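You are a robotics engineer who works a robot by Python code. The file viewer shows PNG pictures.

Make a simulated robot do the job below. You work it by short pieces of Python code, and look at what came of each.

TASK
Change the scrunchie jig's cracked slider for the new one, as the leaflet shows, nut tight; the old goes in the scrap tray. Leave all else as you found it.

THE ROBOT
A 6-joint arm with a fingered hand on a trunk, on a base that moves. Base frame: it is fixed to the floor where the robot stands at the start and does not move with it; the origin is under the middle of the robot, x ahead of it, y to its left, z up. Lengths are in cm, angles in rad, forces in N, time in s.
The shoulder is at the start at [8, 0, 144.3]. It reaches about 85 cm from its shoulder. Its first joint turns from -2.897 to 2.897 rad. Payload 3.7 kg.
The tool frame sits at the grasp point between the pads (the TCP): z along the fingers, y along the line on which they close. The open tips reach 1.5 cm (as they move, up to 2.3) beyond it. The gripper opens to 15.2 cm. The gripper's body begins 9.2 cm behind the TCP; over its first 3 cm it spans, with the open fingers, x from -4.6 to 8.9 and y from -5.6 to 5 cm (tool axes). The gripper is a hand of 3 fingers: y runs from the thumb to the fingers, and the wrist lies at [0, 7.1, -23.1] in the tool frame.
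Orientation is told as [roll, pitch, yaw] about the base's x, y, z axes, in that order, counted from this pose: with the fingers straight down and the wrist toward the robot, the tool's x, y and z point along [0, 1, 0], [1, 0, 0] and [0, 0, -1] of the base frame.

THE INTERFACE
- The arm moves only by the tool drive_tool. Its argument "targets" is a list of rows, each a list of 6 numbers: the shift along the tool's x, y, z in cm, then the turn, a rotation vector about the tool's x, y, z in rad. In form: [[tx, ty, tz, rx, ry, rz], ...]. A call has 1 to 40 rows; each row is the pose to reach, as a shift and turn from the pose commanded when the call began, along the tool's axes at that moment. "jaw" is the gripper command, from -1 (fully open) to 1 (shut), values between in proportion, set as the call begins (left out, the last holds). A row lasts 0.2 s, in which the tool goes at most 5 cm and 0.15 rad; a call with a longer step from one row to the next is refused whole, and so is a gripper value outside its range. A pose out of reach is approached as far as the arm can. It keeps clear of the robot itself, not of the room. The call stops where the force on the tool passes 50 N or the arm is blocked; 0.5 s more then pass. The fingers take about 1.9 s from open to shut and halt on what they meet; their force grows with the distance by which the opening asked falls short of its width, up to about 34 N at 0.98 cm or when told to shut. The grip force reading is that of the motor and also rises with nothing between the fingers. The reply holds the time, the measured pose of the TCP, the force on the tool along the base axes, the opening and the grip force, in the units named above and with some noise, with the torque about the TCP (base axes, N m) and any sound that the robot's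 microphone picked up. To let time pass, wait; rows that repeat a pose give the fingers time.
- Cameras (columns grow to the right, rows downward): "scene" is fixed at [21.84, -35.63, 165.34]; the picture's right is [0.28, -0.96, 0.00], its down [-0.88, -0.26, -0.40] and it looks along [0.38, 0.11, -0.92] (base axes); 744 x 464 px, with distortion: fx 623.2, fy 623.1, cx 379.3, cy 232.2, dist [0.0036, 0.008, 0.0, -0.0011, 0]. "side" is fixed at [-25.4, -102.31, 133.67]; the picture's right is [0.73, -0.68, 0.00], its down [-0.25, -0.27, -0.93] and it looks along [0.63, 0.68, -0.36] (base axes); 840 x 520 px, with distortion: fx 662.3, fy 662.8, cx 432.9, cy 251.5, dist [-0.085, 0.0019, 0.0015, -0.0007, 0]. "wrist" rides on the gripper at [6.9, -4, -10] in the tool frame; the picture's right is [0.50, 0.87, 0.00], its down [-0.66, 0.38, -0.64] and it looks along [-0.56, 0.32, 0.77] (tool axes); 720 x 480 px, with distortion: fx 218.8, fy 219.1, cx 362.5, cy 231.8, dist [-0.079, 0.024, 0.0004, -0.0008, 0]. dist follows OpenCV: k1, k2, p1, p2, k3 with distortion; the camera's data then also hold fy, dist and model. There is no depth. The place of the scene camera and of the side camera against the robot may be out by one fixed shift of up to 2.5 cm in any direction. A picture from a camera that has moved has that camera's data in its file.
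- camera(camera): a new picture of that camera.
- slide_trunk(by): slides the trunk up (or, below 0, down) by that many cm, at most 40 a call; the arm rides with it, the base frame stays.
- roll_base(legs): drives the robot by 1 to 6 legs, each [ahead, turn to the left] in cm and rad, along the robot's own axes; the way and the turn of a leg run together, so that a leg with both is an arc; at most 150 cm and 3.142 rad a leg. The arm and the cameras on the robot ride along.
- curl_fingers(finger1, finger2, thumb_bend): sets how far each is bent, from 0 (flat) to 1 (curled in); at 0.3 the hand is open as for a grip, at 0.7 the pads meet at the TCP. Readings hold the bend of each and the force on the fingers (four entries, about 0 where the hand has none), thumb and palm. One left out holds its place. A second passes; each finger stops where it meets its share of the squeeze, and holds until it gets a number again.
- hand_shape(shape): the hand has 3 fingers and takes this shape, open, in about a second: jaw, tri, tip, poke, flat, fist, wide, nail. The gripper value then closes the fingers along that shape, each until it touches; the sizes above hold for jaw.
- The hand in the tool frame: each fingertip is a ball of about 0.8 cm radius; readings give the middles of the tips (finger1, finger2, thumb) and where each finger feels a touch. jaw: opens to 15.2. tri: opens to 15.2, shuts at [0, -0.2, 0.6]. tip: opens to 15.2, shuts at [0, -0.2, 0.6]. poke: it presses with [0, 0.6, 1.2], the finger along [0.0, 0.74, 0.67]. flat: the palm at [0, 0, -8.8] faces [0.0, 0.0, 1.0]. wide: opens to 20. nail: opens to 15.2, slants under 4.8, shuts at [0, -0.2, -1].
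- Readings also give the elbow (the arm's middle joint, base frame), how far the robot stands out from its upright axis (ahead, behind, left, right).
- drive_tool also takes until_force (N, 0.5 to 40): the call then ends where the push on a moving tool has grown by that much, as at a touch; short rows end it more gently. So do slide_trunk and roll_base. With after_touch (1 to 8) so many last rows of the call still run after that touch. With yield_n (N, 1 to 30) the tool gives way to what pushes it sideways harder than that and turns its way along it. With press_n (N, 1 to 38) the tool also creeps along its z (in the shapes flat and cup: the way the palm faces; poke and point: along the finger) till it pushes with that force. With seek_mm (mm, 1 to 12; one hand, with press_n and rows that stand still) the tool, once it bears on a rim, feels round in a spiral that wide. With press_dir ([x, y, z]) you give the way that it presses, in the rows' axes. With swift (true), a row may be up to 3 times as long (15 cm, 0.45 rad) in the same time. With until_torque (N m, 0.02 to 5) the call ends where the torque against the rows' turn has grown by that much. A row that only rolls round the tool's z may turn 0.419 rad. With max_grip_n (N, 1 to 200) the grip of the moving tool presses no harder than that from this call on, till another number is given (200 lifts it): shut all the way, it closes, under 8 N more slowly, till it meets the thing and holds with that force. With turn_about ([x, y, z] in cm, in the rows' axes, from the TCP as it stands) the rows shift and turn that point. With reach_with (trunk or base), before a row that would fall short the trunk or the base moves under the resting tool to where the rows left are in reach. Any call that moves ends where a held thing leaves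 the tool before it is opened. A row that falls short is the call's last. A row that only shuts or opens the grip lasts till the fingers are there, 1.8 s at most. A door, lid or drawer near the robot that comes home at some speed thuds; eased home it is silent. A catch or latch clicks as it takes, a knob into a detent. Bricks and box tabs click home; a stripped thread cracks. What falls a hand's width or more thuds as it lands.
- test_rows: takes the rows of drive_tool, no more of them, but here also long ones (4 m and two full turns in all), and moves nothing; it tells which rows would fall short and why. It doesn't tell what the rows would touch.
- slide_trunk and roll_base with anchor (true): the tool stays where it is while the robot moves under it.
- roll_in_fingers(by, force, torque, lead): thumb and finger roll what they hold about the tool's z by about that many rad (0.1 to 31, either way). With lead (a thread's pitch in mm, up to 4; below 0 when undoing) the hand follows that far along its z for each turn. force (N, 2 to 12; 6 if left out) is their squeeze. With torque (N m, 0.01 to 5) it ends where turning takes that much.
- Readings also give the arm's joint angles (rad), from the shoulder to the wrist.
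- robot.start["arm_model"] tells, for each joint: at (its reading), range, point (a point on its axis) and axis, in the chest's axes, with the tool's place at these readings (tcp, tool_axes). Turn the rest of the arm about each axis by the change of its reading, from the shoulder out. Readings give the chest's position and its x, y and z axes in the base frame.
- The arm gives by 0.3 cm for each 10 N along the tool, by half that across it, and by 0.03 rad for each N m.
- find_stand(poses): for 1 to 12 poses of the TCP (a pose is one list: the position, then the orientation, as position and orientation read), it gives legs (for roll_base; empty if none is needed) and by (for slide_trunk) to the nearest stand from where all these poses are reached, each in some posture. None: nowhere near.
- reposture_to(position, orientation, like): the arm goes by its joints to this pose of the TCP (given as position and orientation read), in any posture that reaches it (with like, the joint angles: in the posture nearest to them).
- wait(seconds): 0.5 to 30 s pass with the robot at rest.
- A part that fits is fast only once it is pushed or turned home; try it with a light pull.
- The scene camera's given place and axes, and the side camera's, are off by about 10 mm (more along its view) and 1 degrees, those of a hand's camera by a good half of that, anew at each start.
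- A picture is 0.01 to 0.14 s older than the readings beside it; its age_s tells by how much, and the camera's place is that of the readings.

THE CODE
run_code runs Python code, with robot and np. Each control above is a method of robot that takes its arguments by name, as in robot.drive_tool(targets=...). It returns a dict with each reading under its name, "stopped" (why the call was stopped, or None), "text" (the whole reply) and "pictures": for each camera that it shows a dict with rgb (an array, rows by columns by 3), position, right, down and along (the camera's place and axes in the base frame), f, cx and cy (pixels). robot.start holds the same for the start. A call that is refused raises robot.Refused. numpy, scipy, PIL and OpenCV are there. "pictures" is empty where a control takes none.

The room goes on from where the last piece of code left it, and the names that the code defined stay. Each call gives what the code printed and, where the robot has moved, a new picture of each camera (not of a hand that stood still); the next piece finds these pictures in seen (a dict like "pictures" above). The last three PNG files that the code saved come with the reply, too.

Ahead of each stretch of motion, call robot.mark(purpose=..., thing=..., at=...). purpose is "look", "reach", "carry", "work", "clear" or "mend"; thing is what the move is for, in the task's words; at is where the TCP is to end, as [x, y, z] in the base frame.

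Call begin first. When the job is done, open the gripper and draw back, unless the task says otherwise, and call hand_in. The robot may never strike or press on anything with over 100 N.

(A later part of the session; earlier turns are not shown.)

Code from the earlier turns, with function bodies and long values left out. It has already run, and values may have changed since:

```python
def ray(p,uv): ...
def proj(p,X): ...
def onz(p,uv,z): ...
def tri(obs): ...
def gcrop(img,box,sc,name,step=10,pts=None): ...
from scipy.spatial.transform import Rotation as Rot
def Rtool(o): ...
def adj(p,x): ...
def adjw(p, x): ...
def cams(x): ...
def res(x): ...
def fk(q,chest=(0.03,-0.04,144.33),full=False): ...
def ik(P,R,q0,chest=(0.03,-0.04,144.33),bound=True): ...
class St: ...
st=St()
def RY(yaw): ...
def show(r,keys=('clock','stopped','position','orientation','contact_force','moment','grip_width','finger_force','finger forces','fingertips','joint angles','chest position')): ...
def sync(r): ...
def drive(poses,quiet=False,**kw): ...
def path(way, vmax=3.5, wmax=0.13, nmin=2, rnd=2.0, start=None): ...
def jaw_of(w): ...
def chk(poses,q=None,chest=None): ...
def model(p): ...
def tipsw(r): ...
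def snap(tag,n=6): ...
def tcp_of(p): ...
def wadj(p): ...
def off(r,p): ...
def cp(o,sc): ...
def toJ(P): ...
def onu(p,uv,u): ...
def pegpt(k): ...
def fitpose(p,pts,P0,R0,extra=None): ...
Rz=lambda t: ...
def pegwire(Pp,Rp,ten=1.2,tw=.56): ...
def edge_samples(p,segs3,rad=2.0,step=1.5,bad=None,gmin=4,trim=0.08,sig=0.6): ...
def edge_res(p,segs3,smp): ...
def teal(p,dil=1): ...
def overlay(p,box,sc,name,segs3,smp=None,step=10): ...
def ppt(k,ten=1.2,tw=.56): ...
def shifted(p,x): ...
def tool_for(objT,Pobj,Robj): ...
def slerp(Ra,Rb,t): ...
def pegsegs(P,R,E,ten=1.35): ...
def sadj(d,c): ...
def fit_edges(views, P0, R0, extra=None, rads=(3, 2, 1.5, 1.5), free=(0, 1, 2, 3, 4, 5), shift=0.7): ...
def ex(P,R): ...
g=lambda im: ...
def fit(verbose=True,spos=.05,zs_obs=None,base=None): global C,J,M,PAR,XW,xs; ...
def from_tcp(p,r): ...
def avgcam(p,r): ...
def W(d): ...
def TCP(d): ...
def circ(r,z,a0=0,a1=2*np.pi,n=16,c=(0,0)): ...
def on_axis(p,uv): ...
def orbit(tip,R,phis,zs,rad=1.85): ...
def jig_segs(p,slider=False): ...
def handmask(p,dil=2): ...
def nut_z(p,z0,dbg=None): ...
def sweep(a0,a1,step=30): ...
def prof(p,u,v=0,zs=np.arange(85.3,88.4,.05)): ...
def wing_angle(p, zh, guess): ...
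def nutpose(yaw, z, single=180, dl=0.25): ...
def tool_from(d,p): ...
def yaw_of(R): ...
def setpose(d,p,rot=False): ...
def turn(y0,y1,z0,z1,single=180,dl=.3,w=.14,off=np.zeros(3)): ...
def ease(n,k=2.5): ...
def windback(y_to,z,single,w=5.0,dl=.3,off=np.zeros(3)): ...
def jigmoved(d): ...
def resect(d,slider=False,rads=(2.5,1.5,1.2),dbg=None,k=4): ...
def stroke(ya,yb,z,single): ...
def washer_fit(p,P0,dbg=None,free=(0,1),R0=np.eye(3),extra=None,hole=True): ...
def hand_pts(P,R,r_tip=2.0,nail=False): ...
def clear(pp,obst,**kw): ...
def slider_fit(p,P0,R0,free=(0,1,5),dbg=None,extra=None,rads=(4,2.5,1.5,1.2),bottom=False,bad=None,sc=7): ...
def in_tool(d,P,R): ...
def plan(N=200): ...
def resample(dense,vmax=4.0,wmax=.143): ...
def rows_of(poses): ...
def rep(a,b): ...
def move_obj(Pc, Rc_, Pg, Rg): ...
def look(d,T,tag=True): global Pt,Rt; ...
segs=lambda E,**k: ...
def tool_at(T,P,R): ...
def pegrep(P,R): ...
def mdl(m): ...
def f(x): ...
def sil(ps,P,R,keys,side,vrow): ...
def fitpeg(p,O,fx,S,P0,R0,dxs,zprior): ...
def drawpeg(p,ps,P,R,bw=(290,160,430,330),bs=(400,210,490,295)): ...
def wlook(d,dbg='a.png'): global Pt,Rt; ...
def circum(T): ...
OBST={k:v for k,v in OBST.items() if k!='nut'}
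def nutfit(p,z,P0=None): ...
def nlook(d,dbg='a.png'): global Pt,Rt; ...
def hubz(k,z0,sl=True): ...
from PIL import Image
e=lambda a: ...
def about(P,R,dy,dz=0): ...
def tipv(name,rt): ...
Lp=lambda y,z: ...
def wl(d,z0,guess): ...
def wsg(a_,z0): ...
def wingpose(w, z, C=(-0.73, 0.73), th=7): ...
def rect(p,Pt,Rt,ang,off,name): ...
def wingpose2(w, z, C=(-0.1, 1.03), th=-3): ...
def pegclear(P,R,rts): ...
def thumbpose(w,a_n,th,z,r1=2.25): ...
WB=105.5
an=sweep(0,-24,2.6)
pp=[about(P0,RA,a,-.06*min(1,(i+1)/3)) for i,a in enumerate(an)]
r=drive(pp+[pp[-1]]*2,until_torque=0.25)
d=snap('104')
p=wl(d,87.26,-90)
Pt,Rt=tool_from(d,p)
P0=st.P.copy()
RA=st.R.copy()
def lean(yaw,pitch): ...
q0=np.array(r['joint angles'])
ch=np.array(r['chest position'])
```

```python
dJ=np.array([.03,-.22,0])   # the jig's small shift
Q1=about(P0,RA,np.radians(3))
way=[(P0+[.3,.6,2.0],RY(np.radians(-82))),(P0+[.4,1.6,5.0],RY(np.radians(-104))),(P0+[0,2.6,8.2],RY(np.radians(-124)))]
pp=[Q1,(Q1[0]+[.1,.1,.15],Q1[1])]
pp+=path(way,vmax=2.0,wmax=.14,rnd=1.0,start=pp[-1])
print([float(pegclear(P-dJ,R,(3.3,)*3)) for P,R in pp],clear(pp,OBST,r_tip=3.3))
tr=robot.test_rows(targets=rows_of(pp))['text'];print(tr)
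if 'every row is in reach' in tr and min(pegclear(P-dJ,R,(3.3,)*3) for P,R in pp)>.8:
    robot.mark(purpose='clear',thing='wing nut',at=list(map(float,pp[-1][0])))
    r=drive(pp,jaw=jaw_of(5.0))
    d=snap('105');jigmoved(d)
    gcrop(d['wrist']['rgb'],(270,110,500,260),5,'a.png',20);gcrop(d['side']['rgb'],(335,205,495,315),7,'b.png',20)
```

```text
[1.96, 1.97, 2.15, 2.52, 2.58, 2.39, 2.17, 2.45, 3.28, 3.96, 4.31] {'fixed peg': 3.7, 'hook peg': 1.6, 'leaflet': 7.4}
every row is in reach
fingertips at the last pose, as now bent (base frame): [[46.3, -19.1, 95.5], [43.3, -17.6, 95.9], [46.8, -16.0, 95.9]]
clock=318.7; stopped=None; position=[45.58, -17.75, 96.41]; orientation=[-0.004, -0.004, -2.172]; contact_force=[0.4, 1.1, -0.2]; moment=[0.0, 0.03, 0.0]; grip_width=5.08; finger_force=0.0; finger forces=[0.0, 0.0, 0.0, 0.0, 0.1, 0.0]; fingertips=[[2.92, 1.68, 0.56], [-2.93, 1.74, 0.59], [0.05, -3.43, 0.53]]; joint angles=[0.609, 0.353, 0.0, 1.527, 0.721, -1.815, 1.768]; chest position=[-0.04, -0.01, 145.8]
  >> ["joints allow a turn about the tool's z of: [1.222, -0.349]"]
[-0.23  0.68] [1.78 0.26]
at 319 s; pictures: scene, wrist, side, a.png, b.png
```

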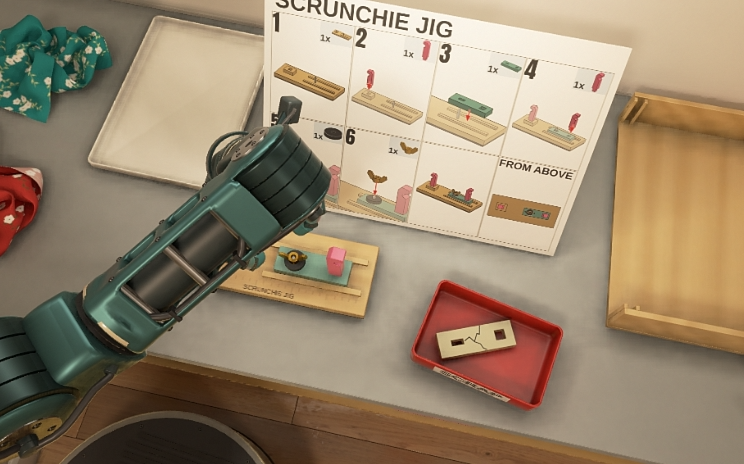

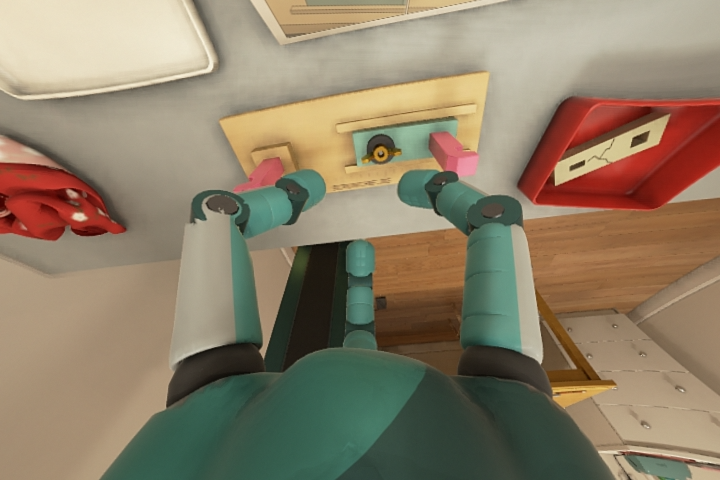

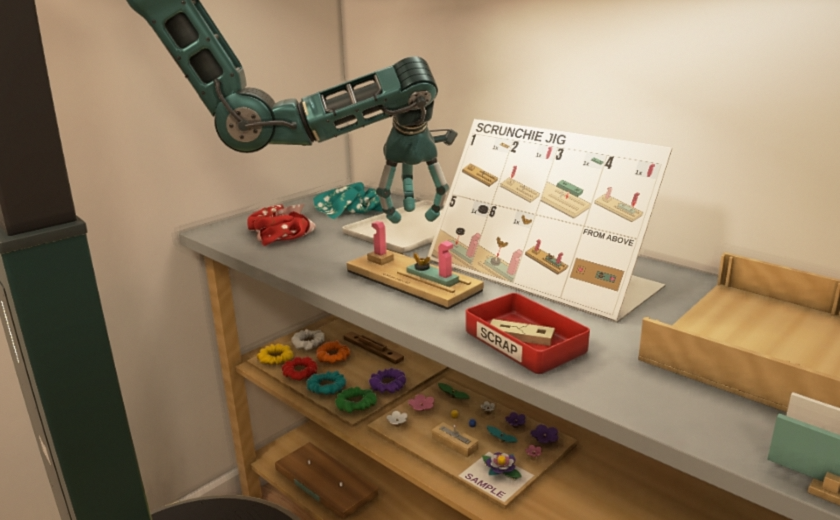

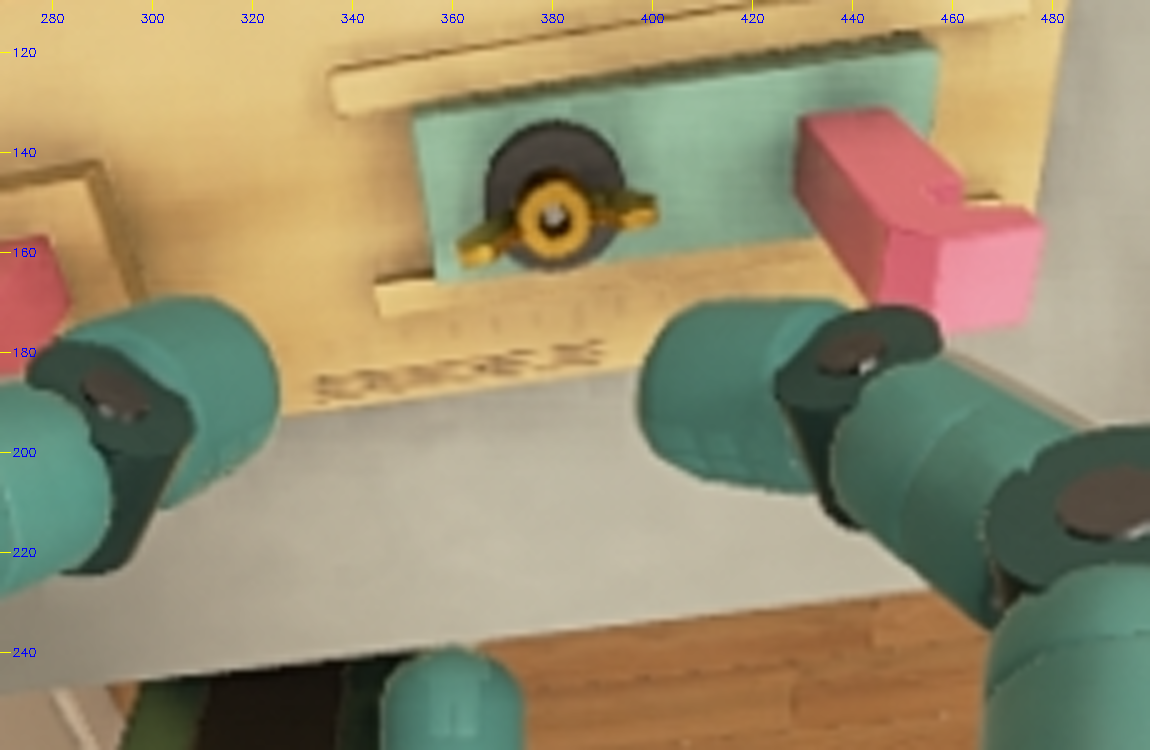

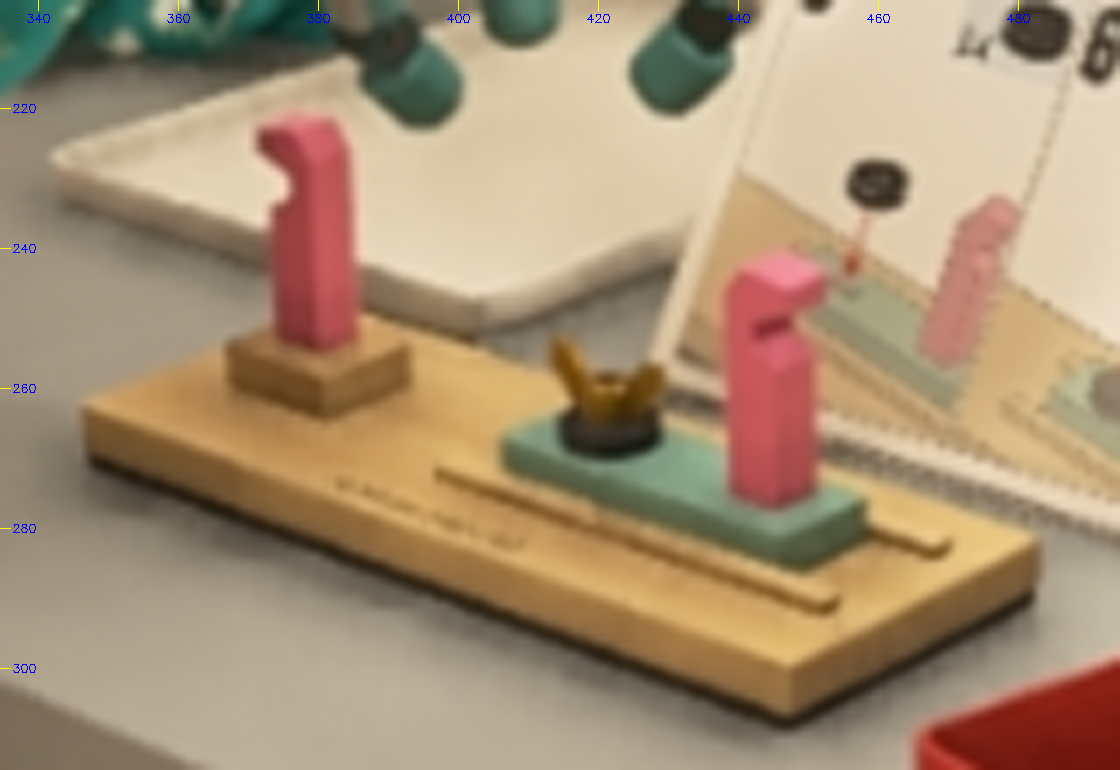

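```python
s0=robot.start['pictures']
def big(im,box,k): return np.array(Image.fromarray(np.clip(im,0,255).astype(np.uint8)).crop(box).resize(((box[2]-box[0])*k,(box[3]-box[1])*k),Image.LANCZOS))
Image.fromarray(np.vstack([big(s0['side']['rgb'],(395,230,475,295),9),big(d['side']['rgb'],(395,230,475,295),9)])).save('a.png')
Image.fromarray(np.vstack([big(s0['scene']['rgb'],(250,230,385,300),8),big(d['scene']['rgb'],(250,230,385,300),8)])).save('b.png')
p=resect(d,False);print(wing_angle(p,87.26,-88));hubz('105',87.26)
Image.fromarray(np.vstack([big(s0['scene']['rgb'],(0,0,744,464),1),big(d['scene']['rgb'],(0,0,744,464),1)])).save('c.png')
```

```text
resect [-0.022  0.106 -0.014  0.004  0.001 -0.   ] 245 0.34
(-84, np.float64(0.63))
resect [-0.022  0.106 -0.014  0.004  0.001 -0.   ] 245 0.34
105 (64, array([ 0.004, -2.507, 87.329]), array([380.496, 153.951]))
at 319 s; pictures: a.png, b.png, c.png
```

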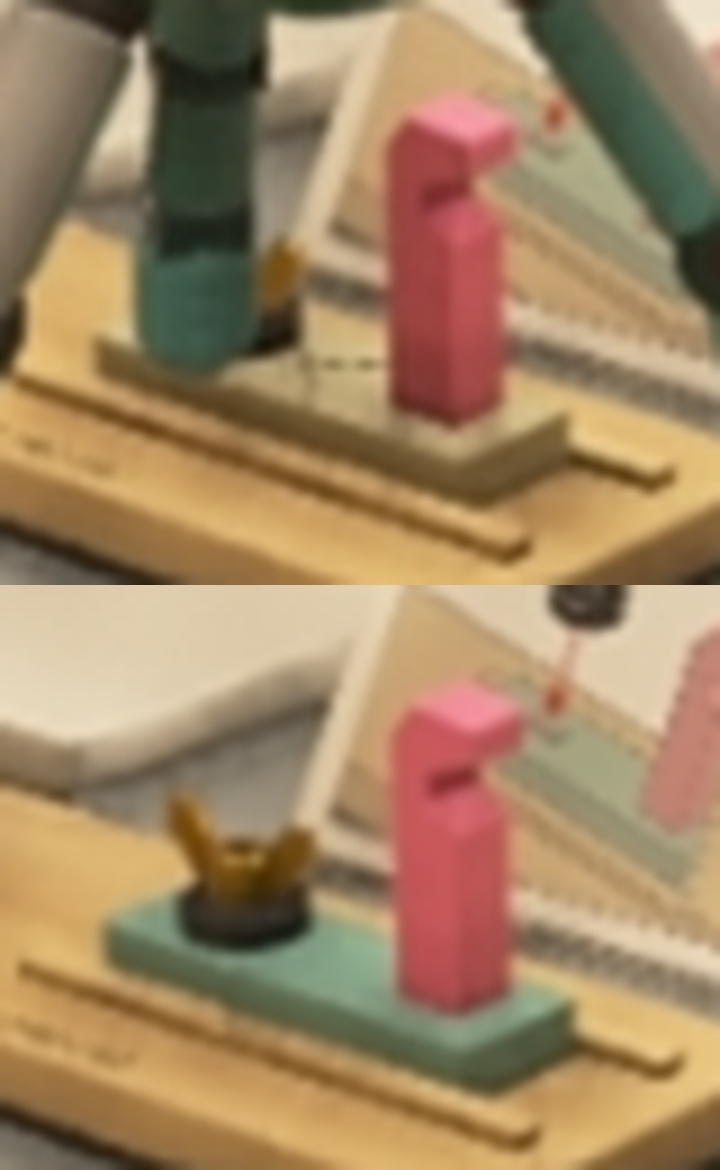

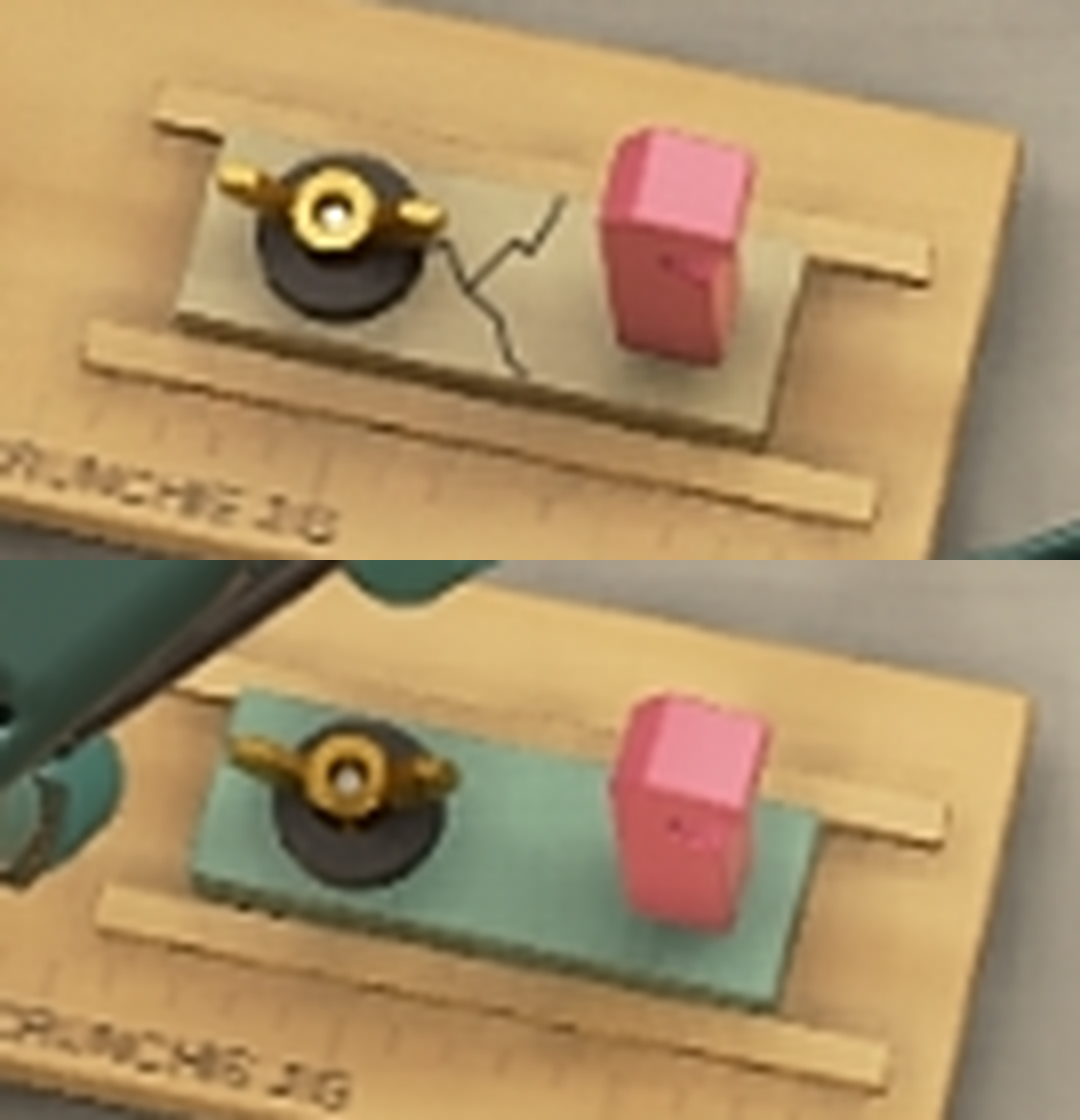

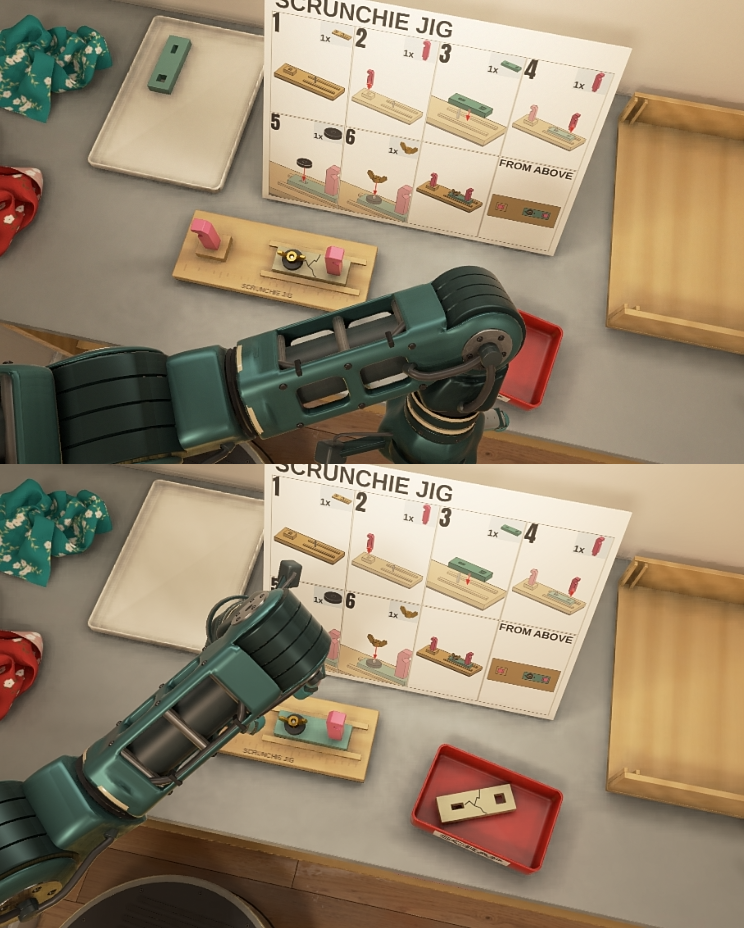

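```python
PF=np.array([37.5,-11,103.]);RF=RY(np.radians(-135))
pp=path([(PF,RF)],vmax=2.2)
print(len(pp),clear(pp,OBST,r_tip=8.4))
tr=robot.test_rows(targets=rows_of(pp))['text'];print(tr)
if 'every row is in reach' in tr:
    robot.mark(purpose='clear',thing='scrunchie jig',at=list(map(float,PF)))
    r=drive(pp,jaw=-1)
    d=snap('106');jigmoved(d)
    Image.fromarray(np.vstack([big(s0['side']['rgb'],(170,110,840,420),2),big(d['side']['rgb'],(170,110,840,420),2)])).save('a.png')
```

```text
8 {'fixed peg': 4.7, 'hook peg': 3.3, 'leaflet': 10.1}
every row is in reach
fingertips at the last pose, as now bent (base frame): [[38.4, -14.2, 102.4], [34.3, -10.1, 102.4], [40.0, -8.5, 102.4]]
clock=320.8; stopped=None; position=[37.67, -10.8, 102.95]; orientation=[-0.003, 0.004, -2.361]; contact_force=[0.0, 0.1, 0.4]; moment=[-0.01, -0.02, 0.02]; grip_width=15.2; finger_force=0.1; finger forces=[0.1, 0.1, 0.0, 0.1, 0.0, 0.0]; fingertips=[[7.26, 4.18, 0.61], [-7.27, 4.19, 0.69], [-0.03, -8.4, 0.54]]; joint angles=[0.574, 0.098, 0.0, 2.159, 0.749, -1.958, 2.192]; chest position=[0.07, -0.04, 145.71]
  >> ["joints allow a turn about the tool's z of: [0.873, 0.0]"]
[1.14 0.56] [1.78 0.18]
at 321 s; pictures: scene, wrist, side, a.png
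```

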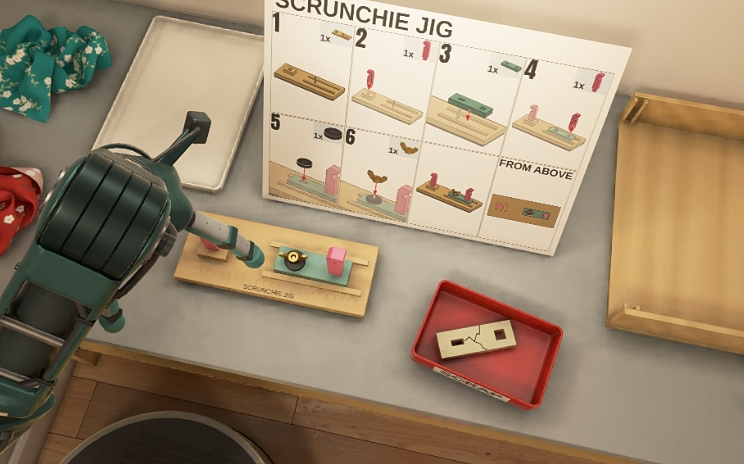

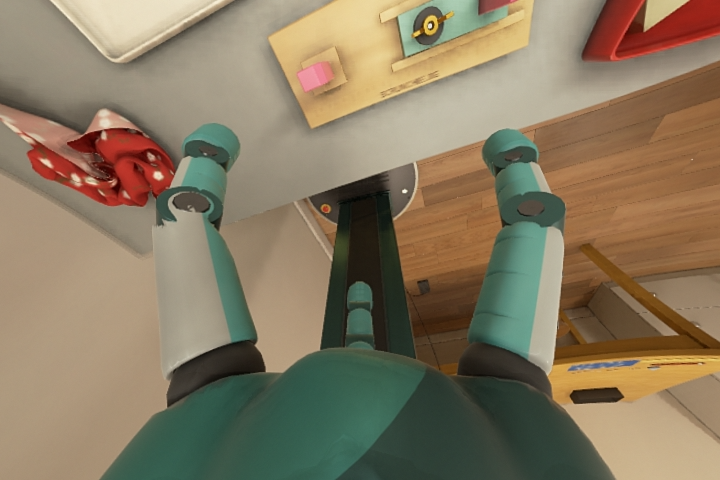

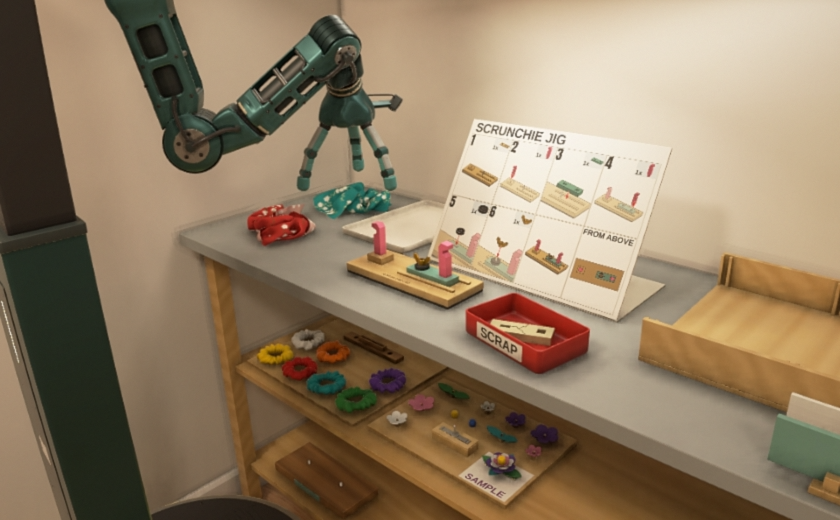

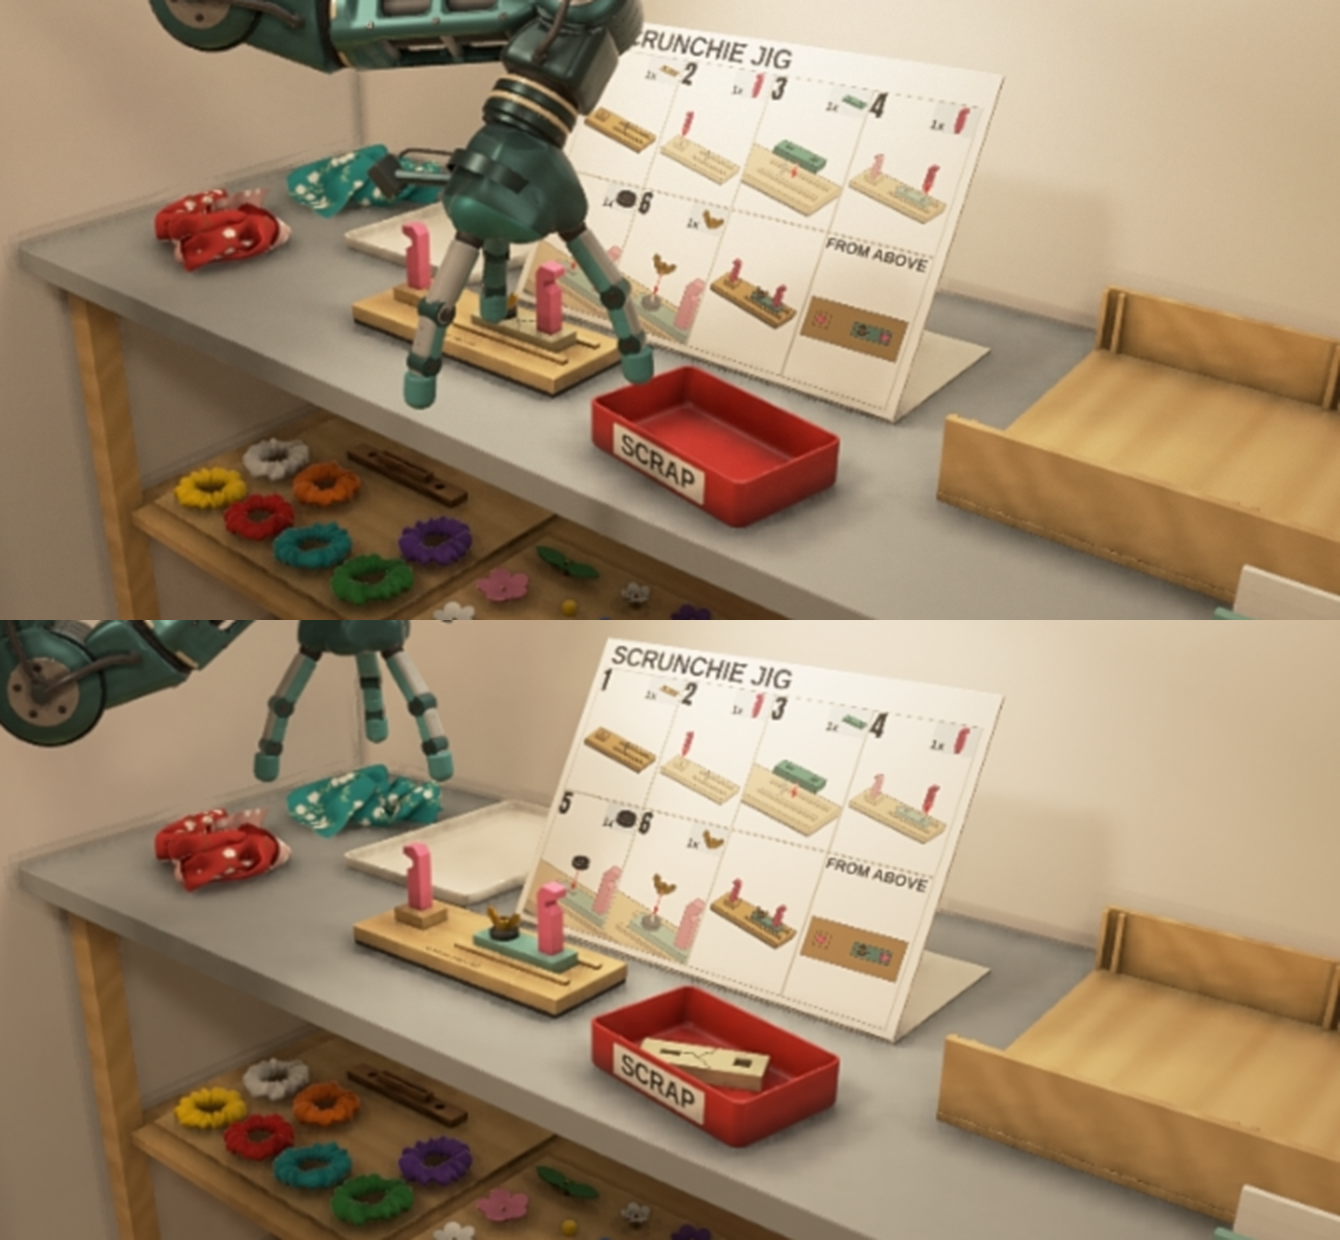

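Request:
hand_in()

```text
Handed in.
```

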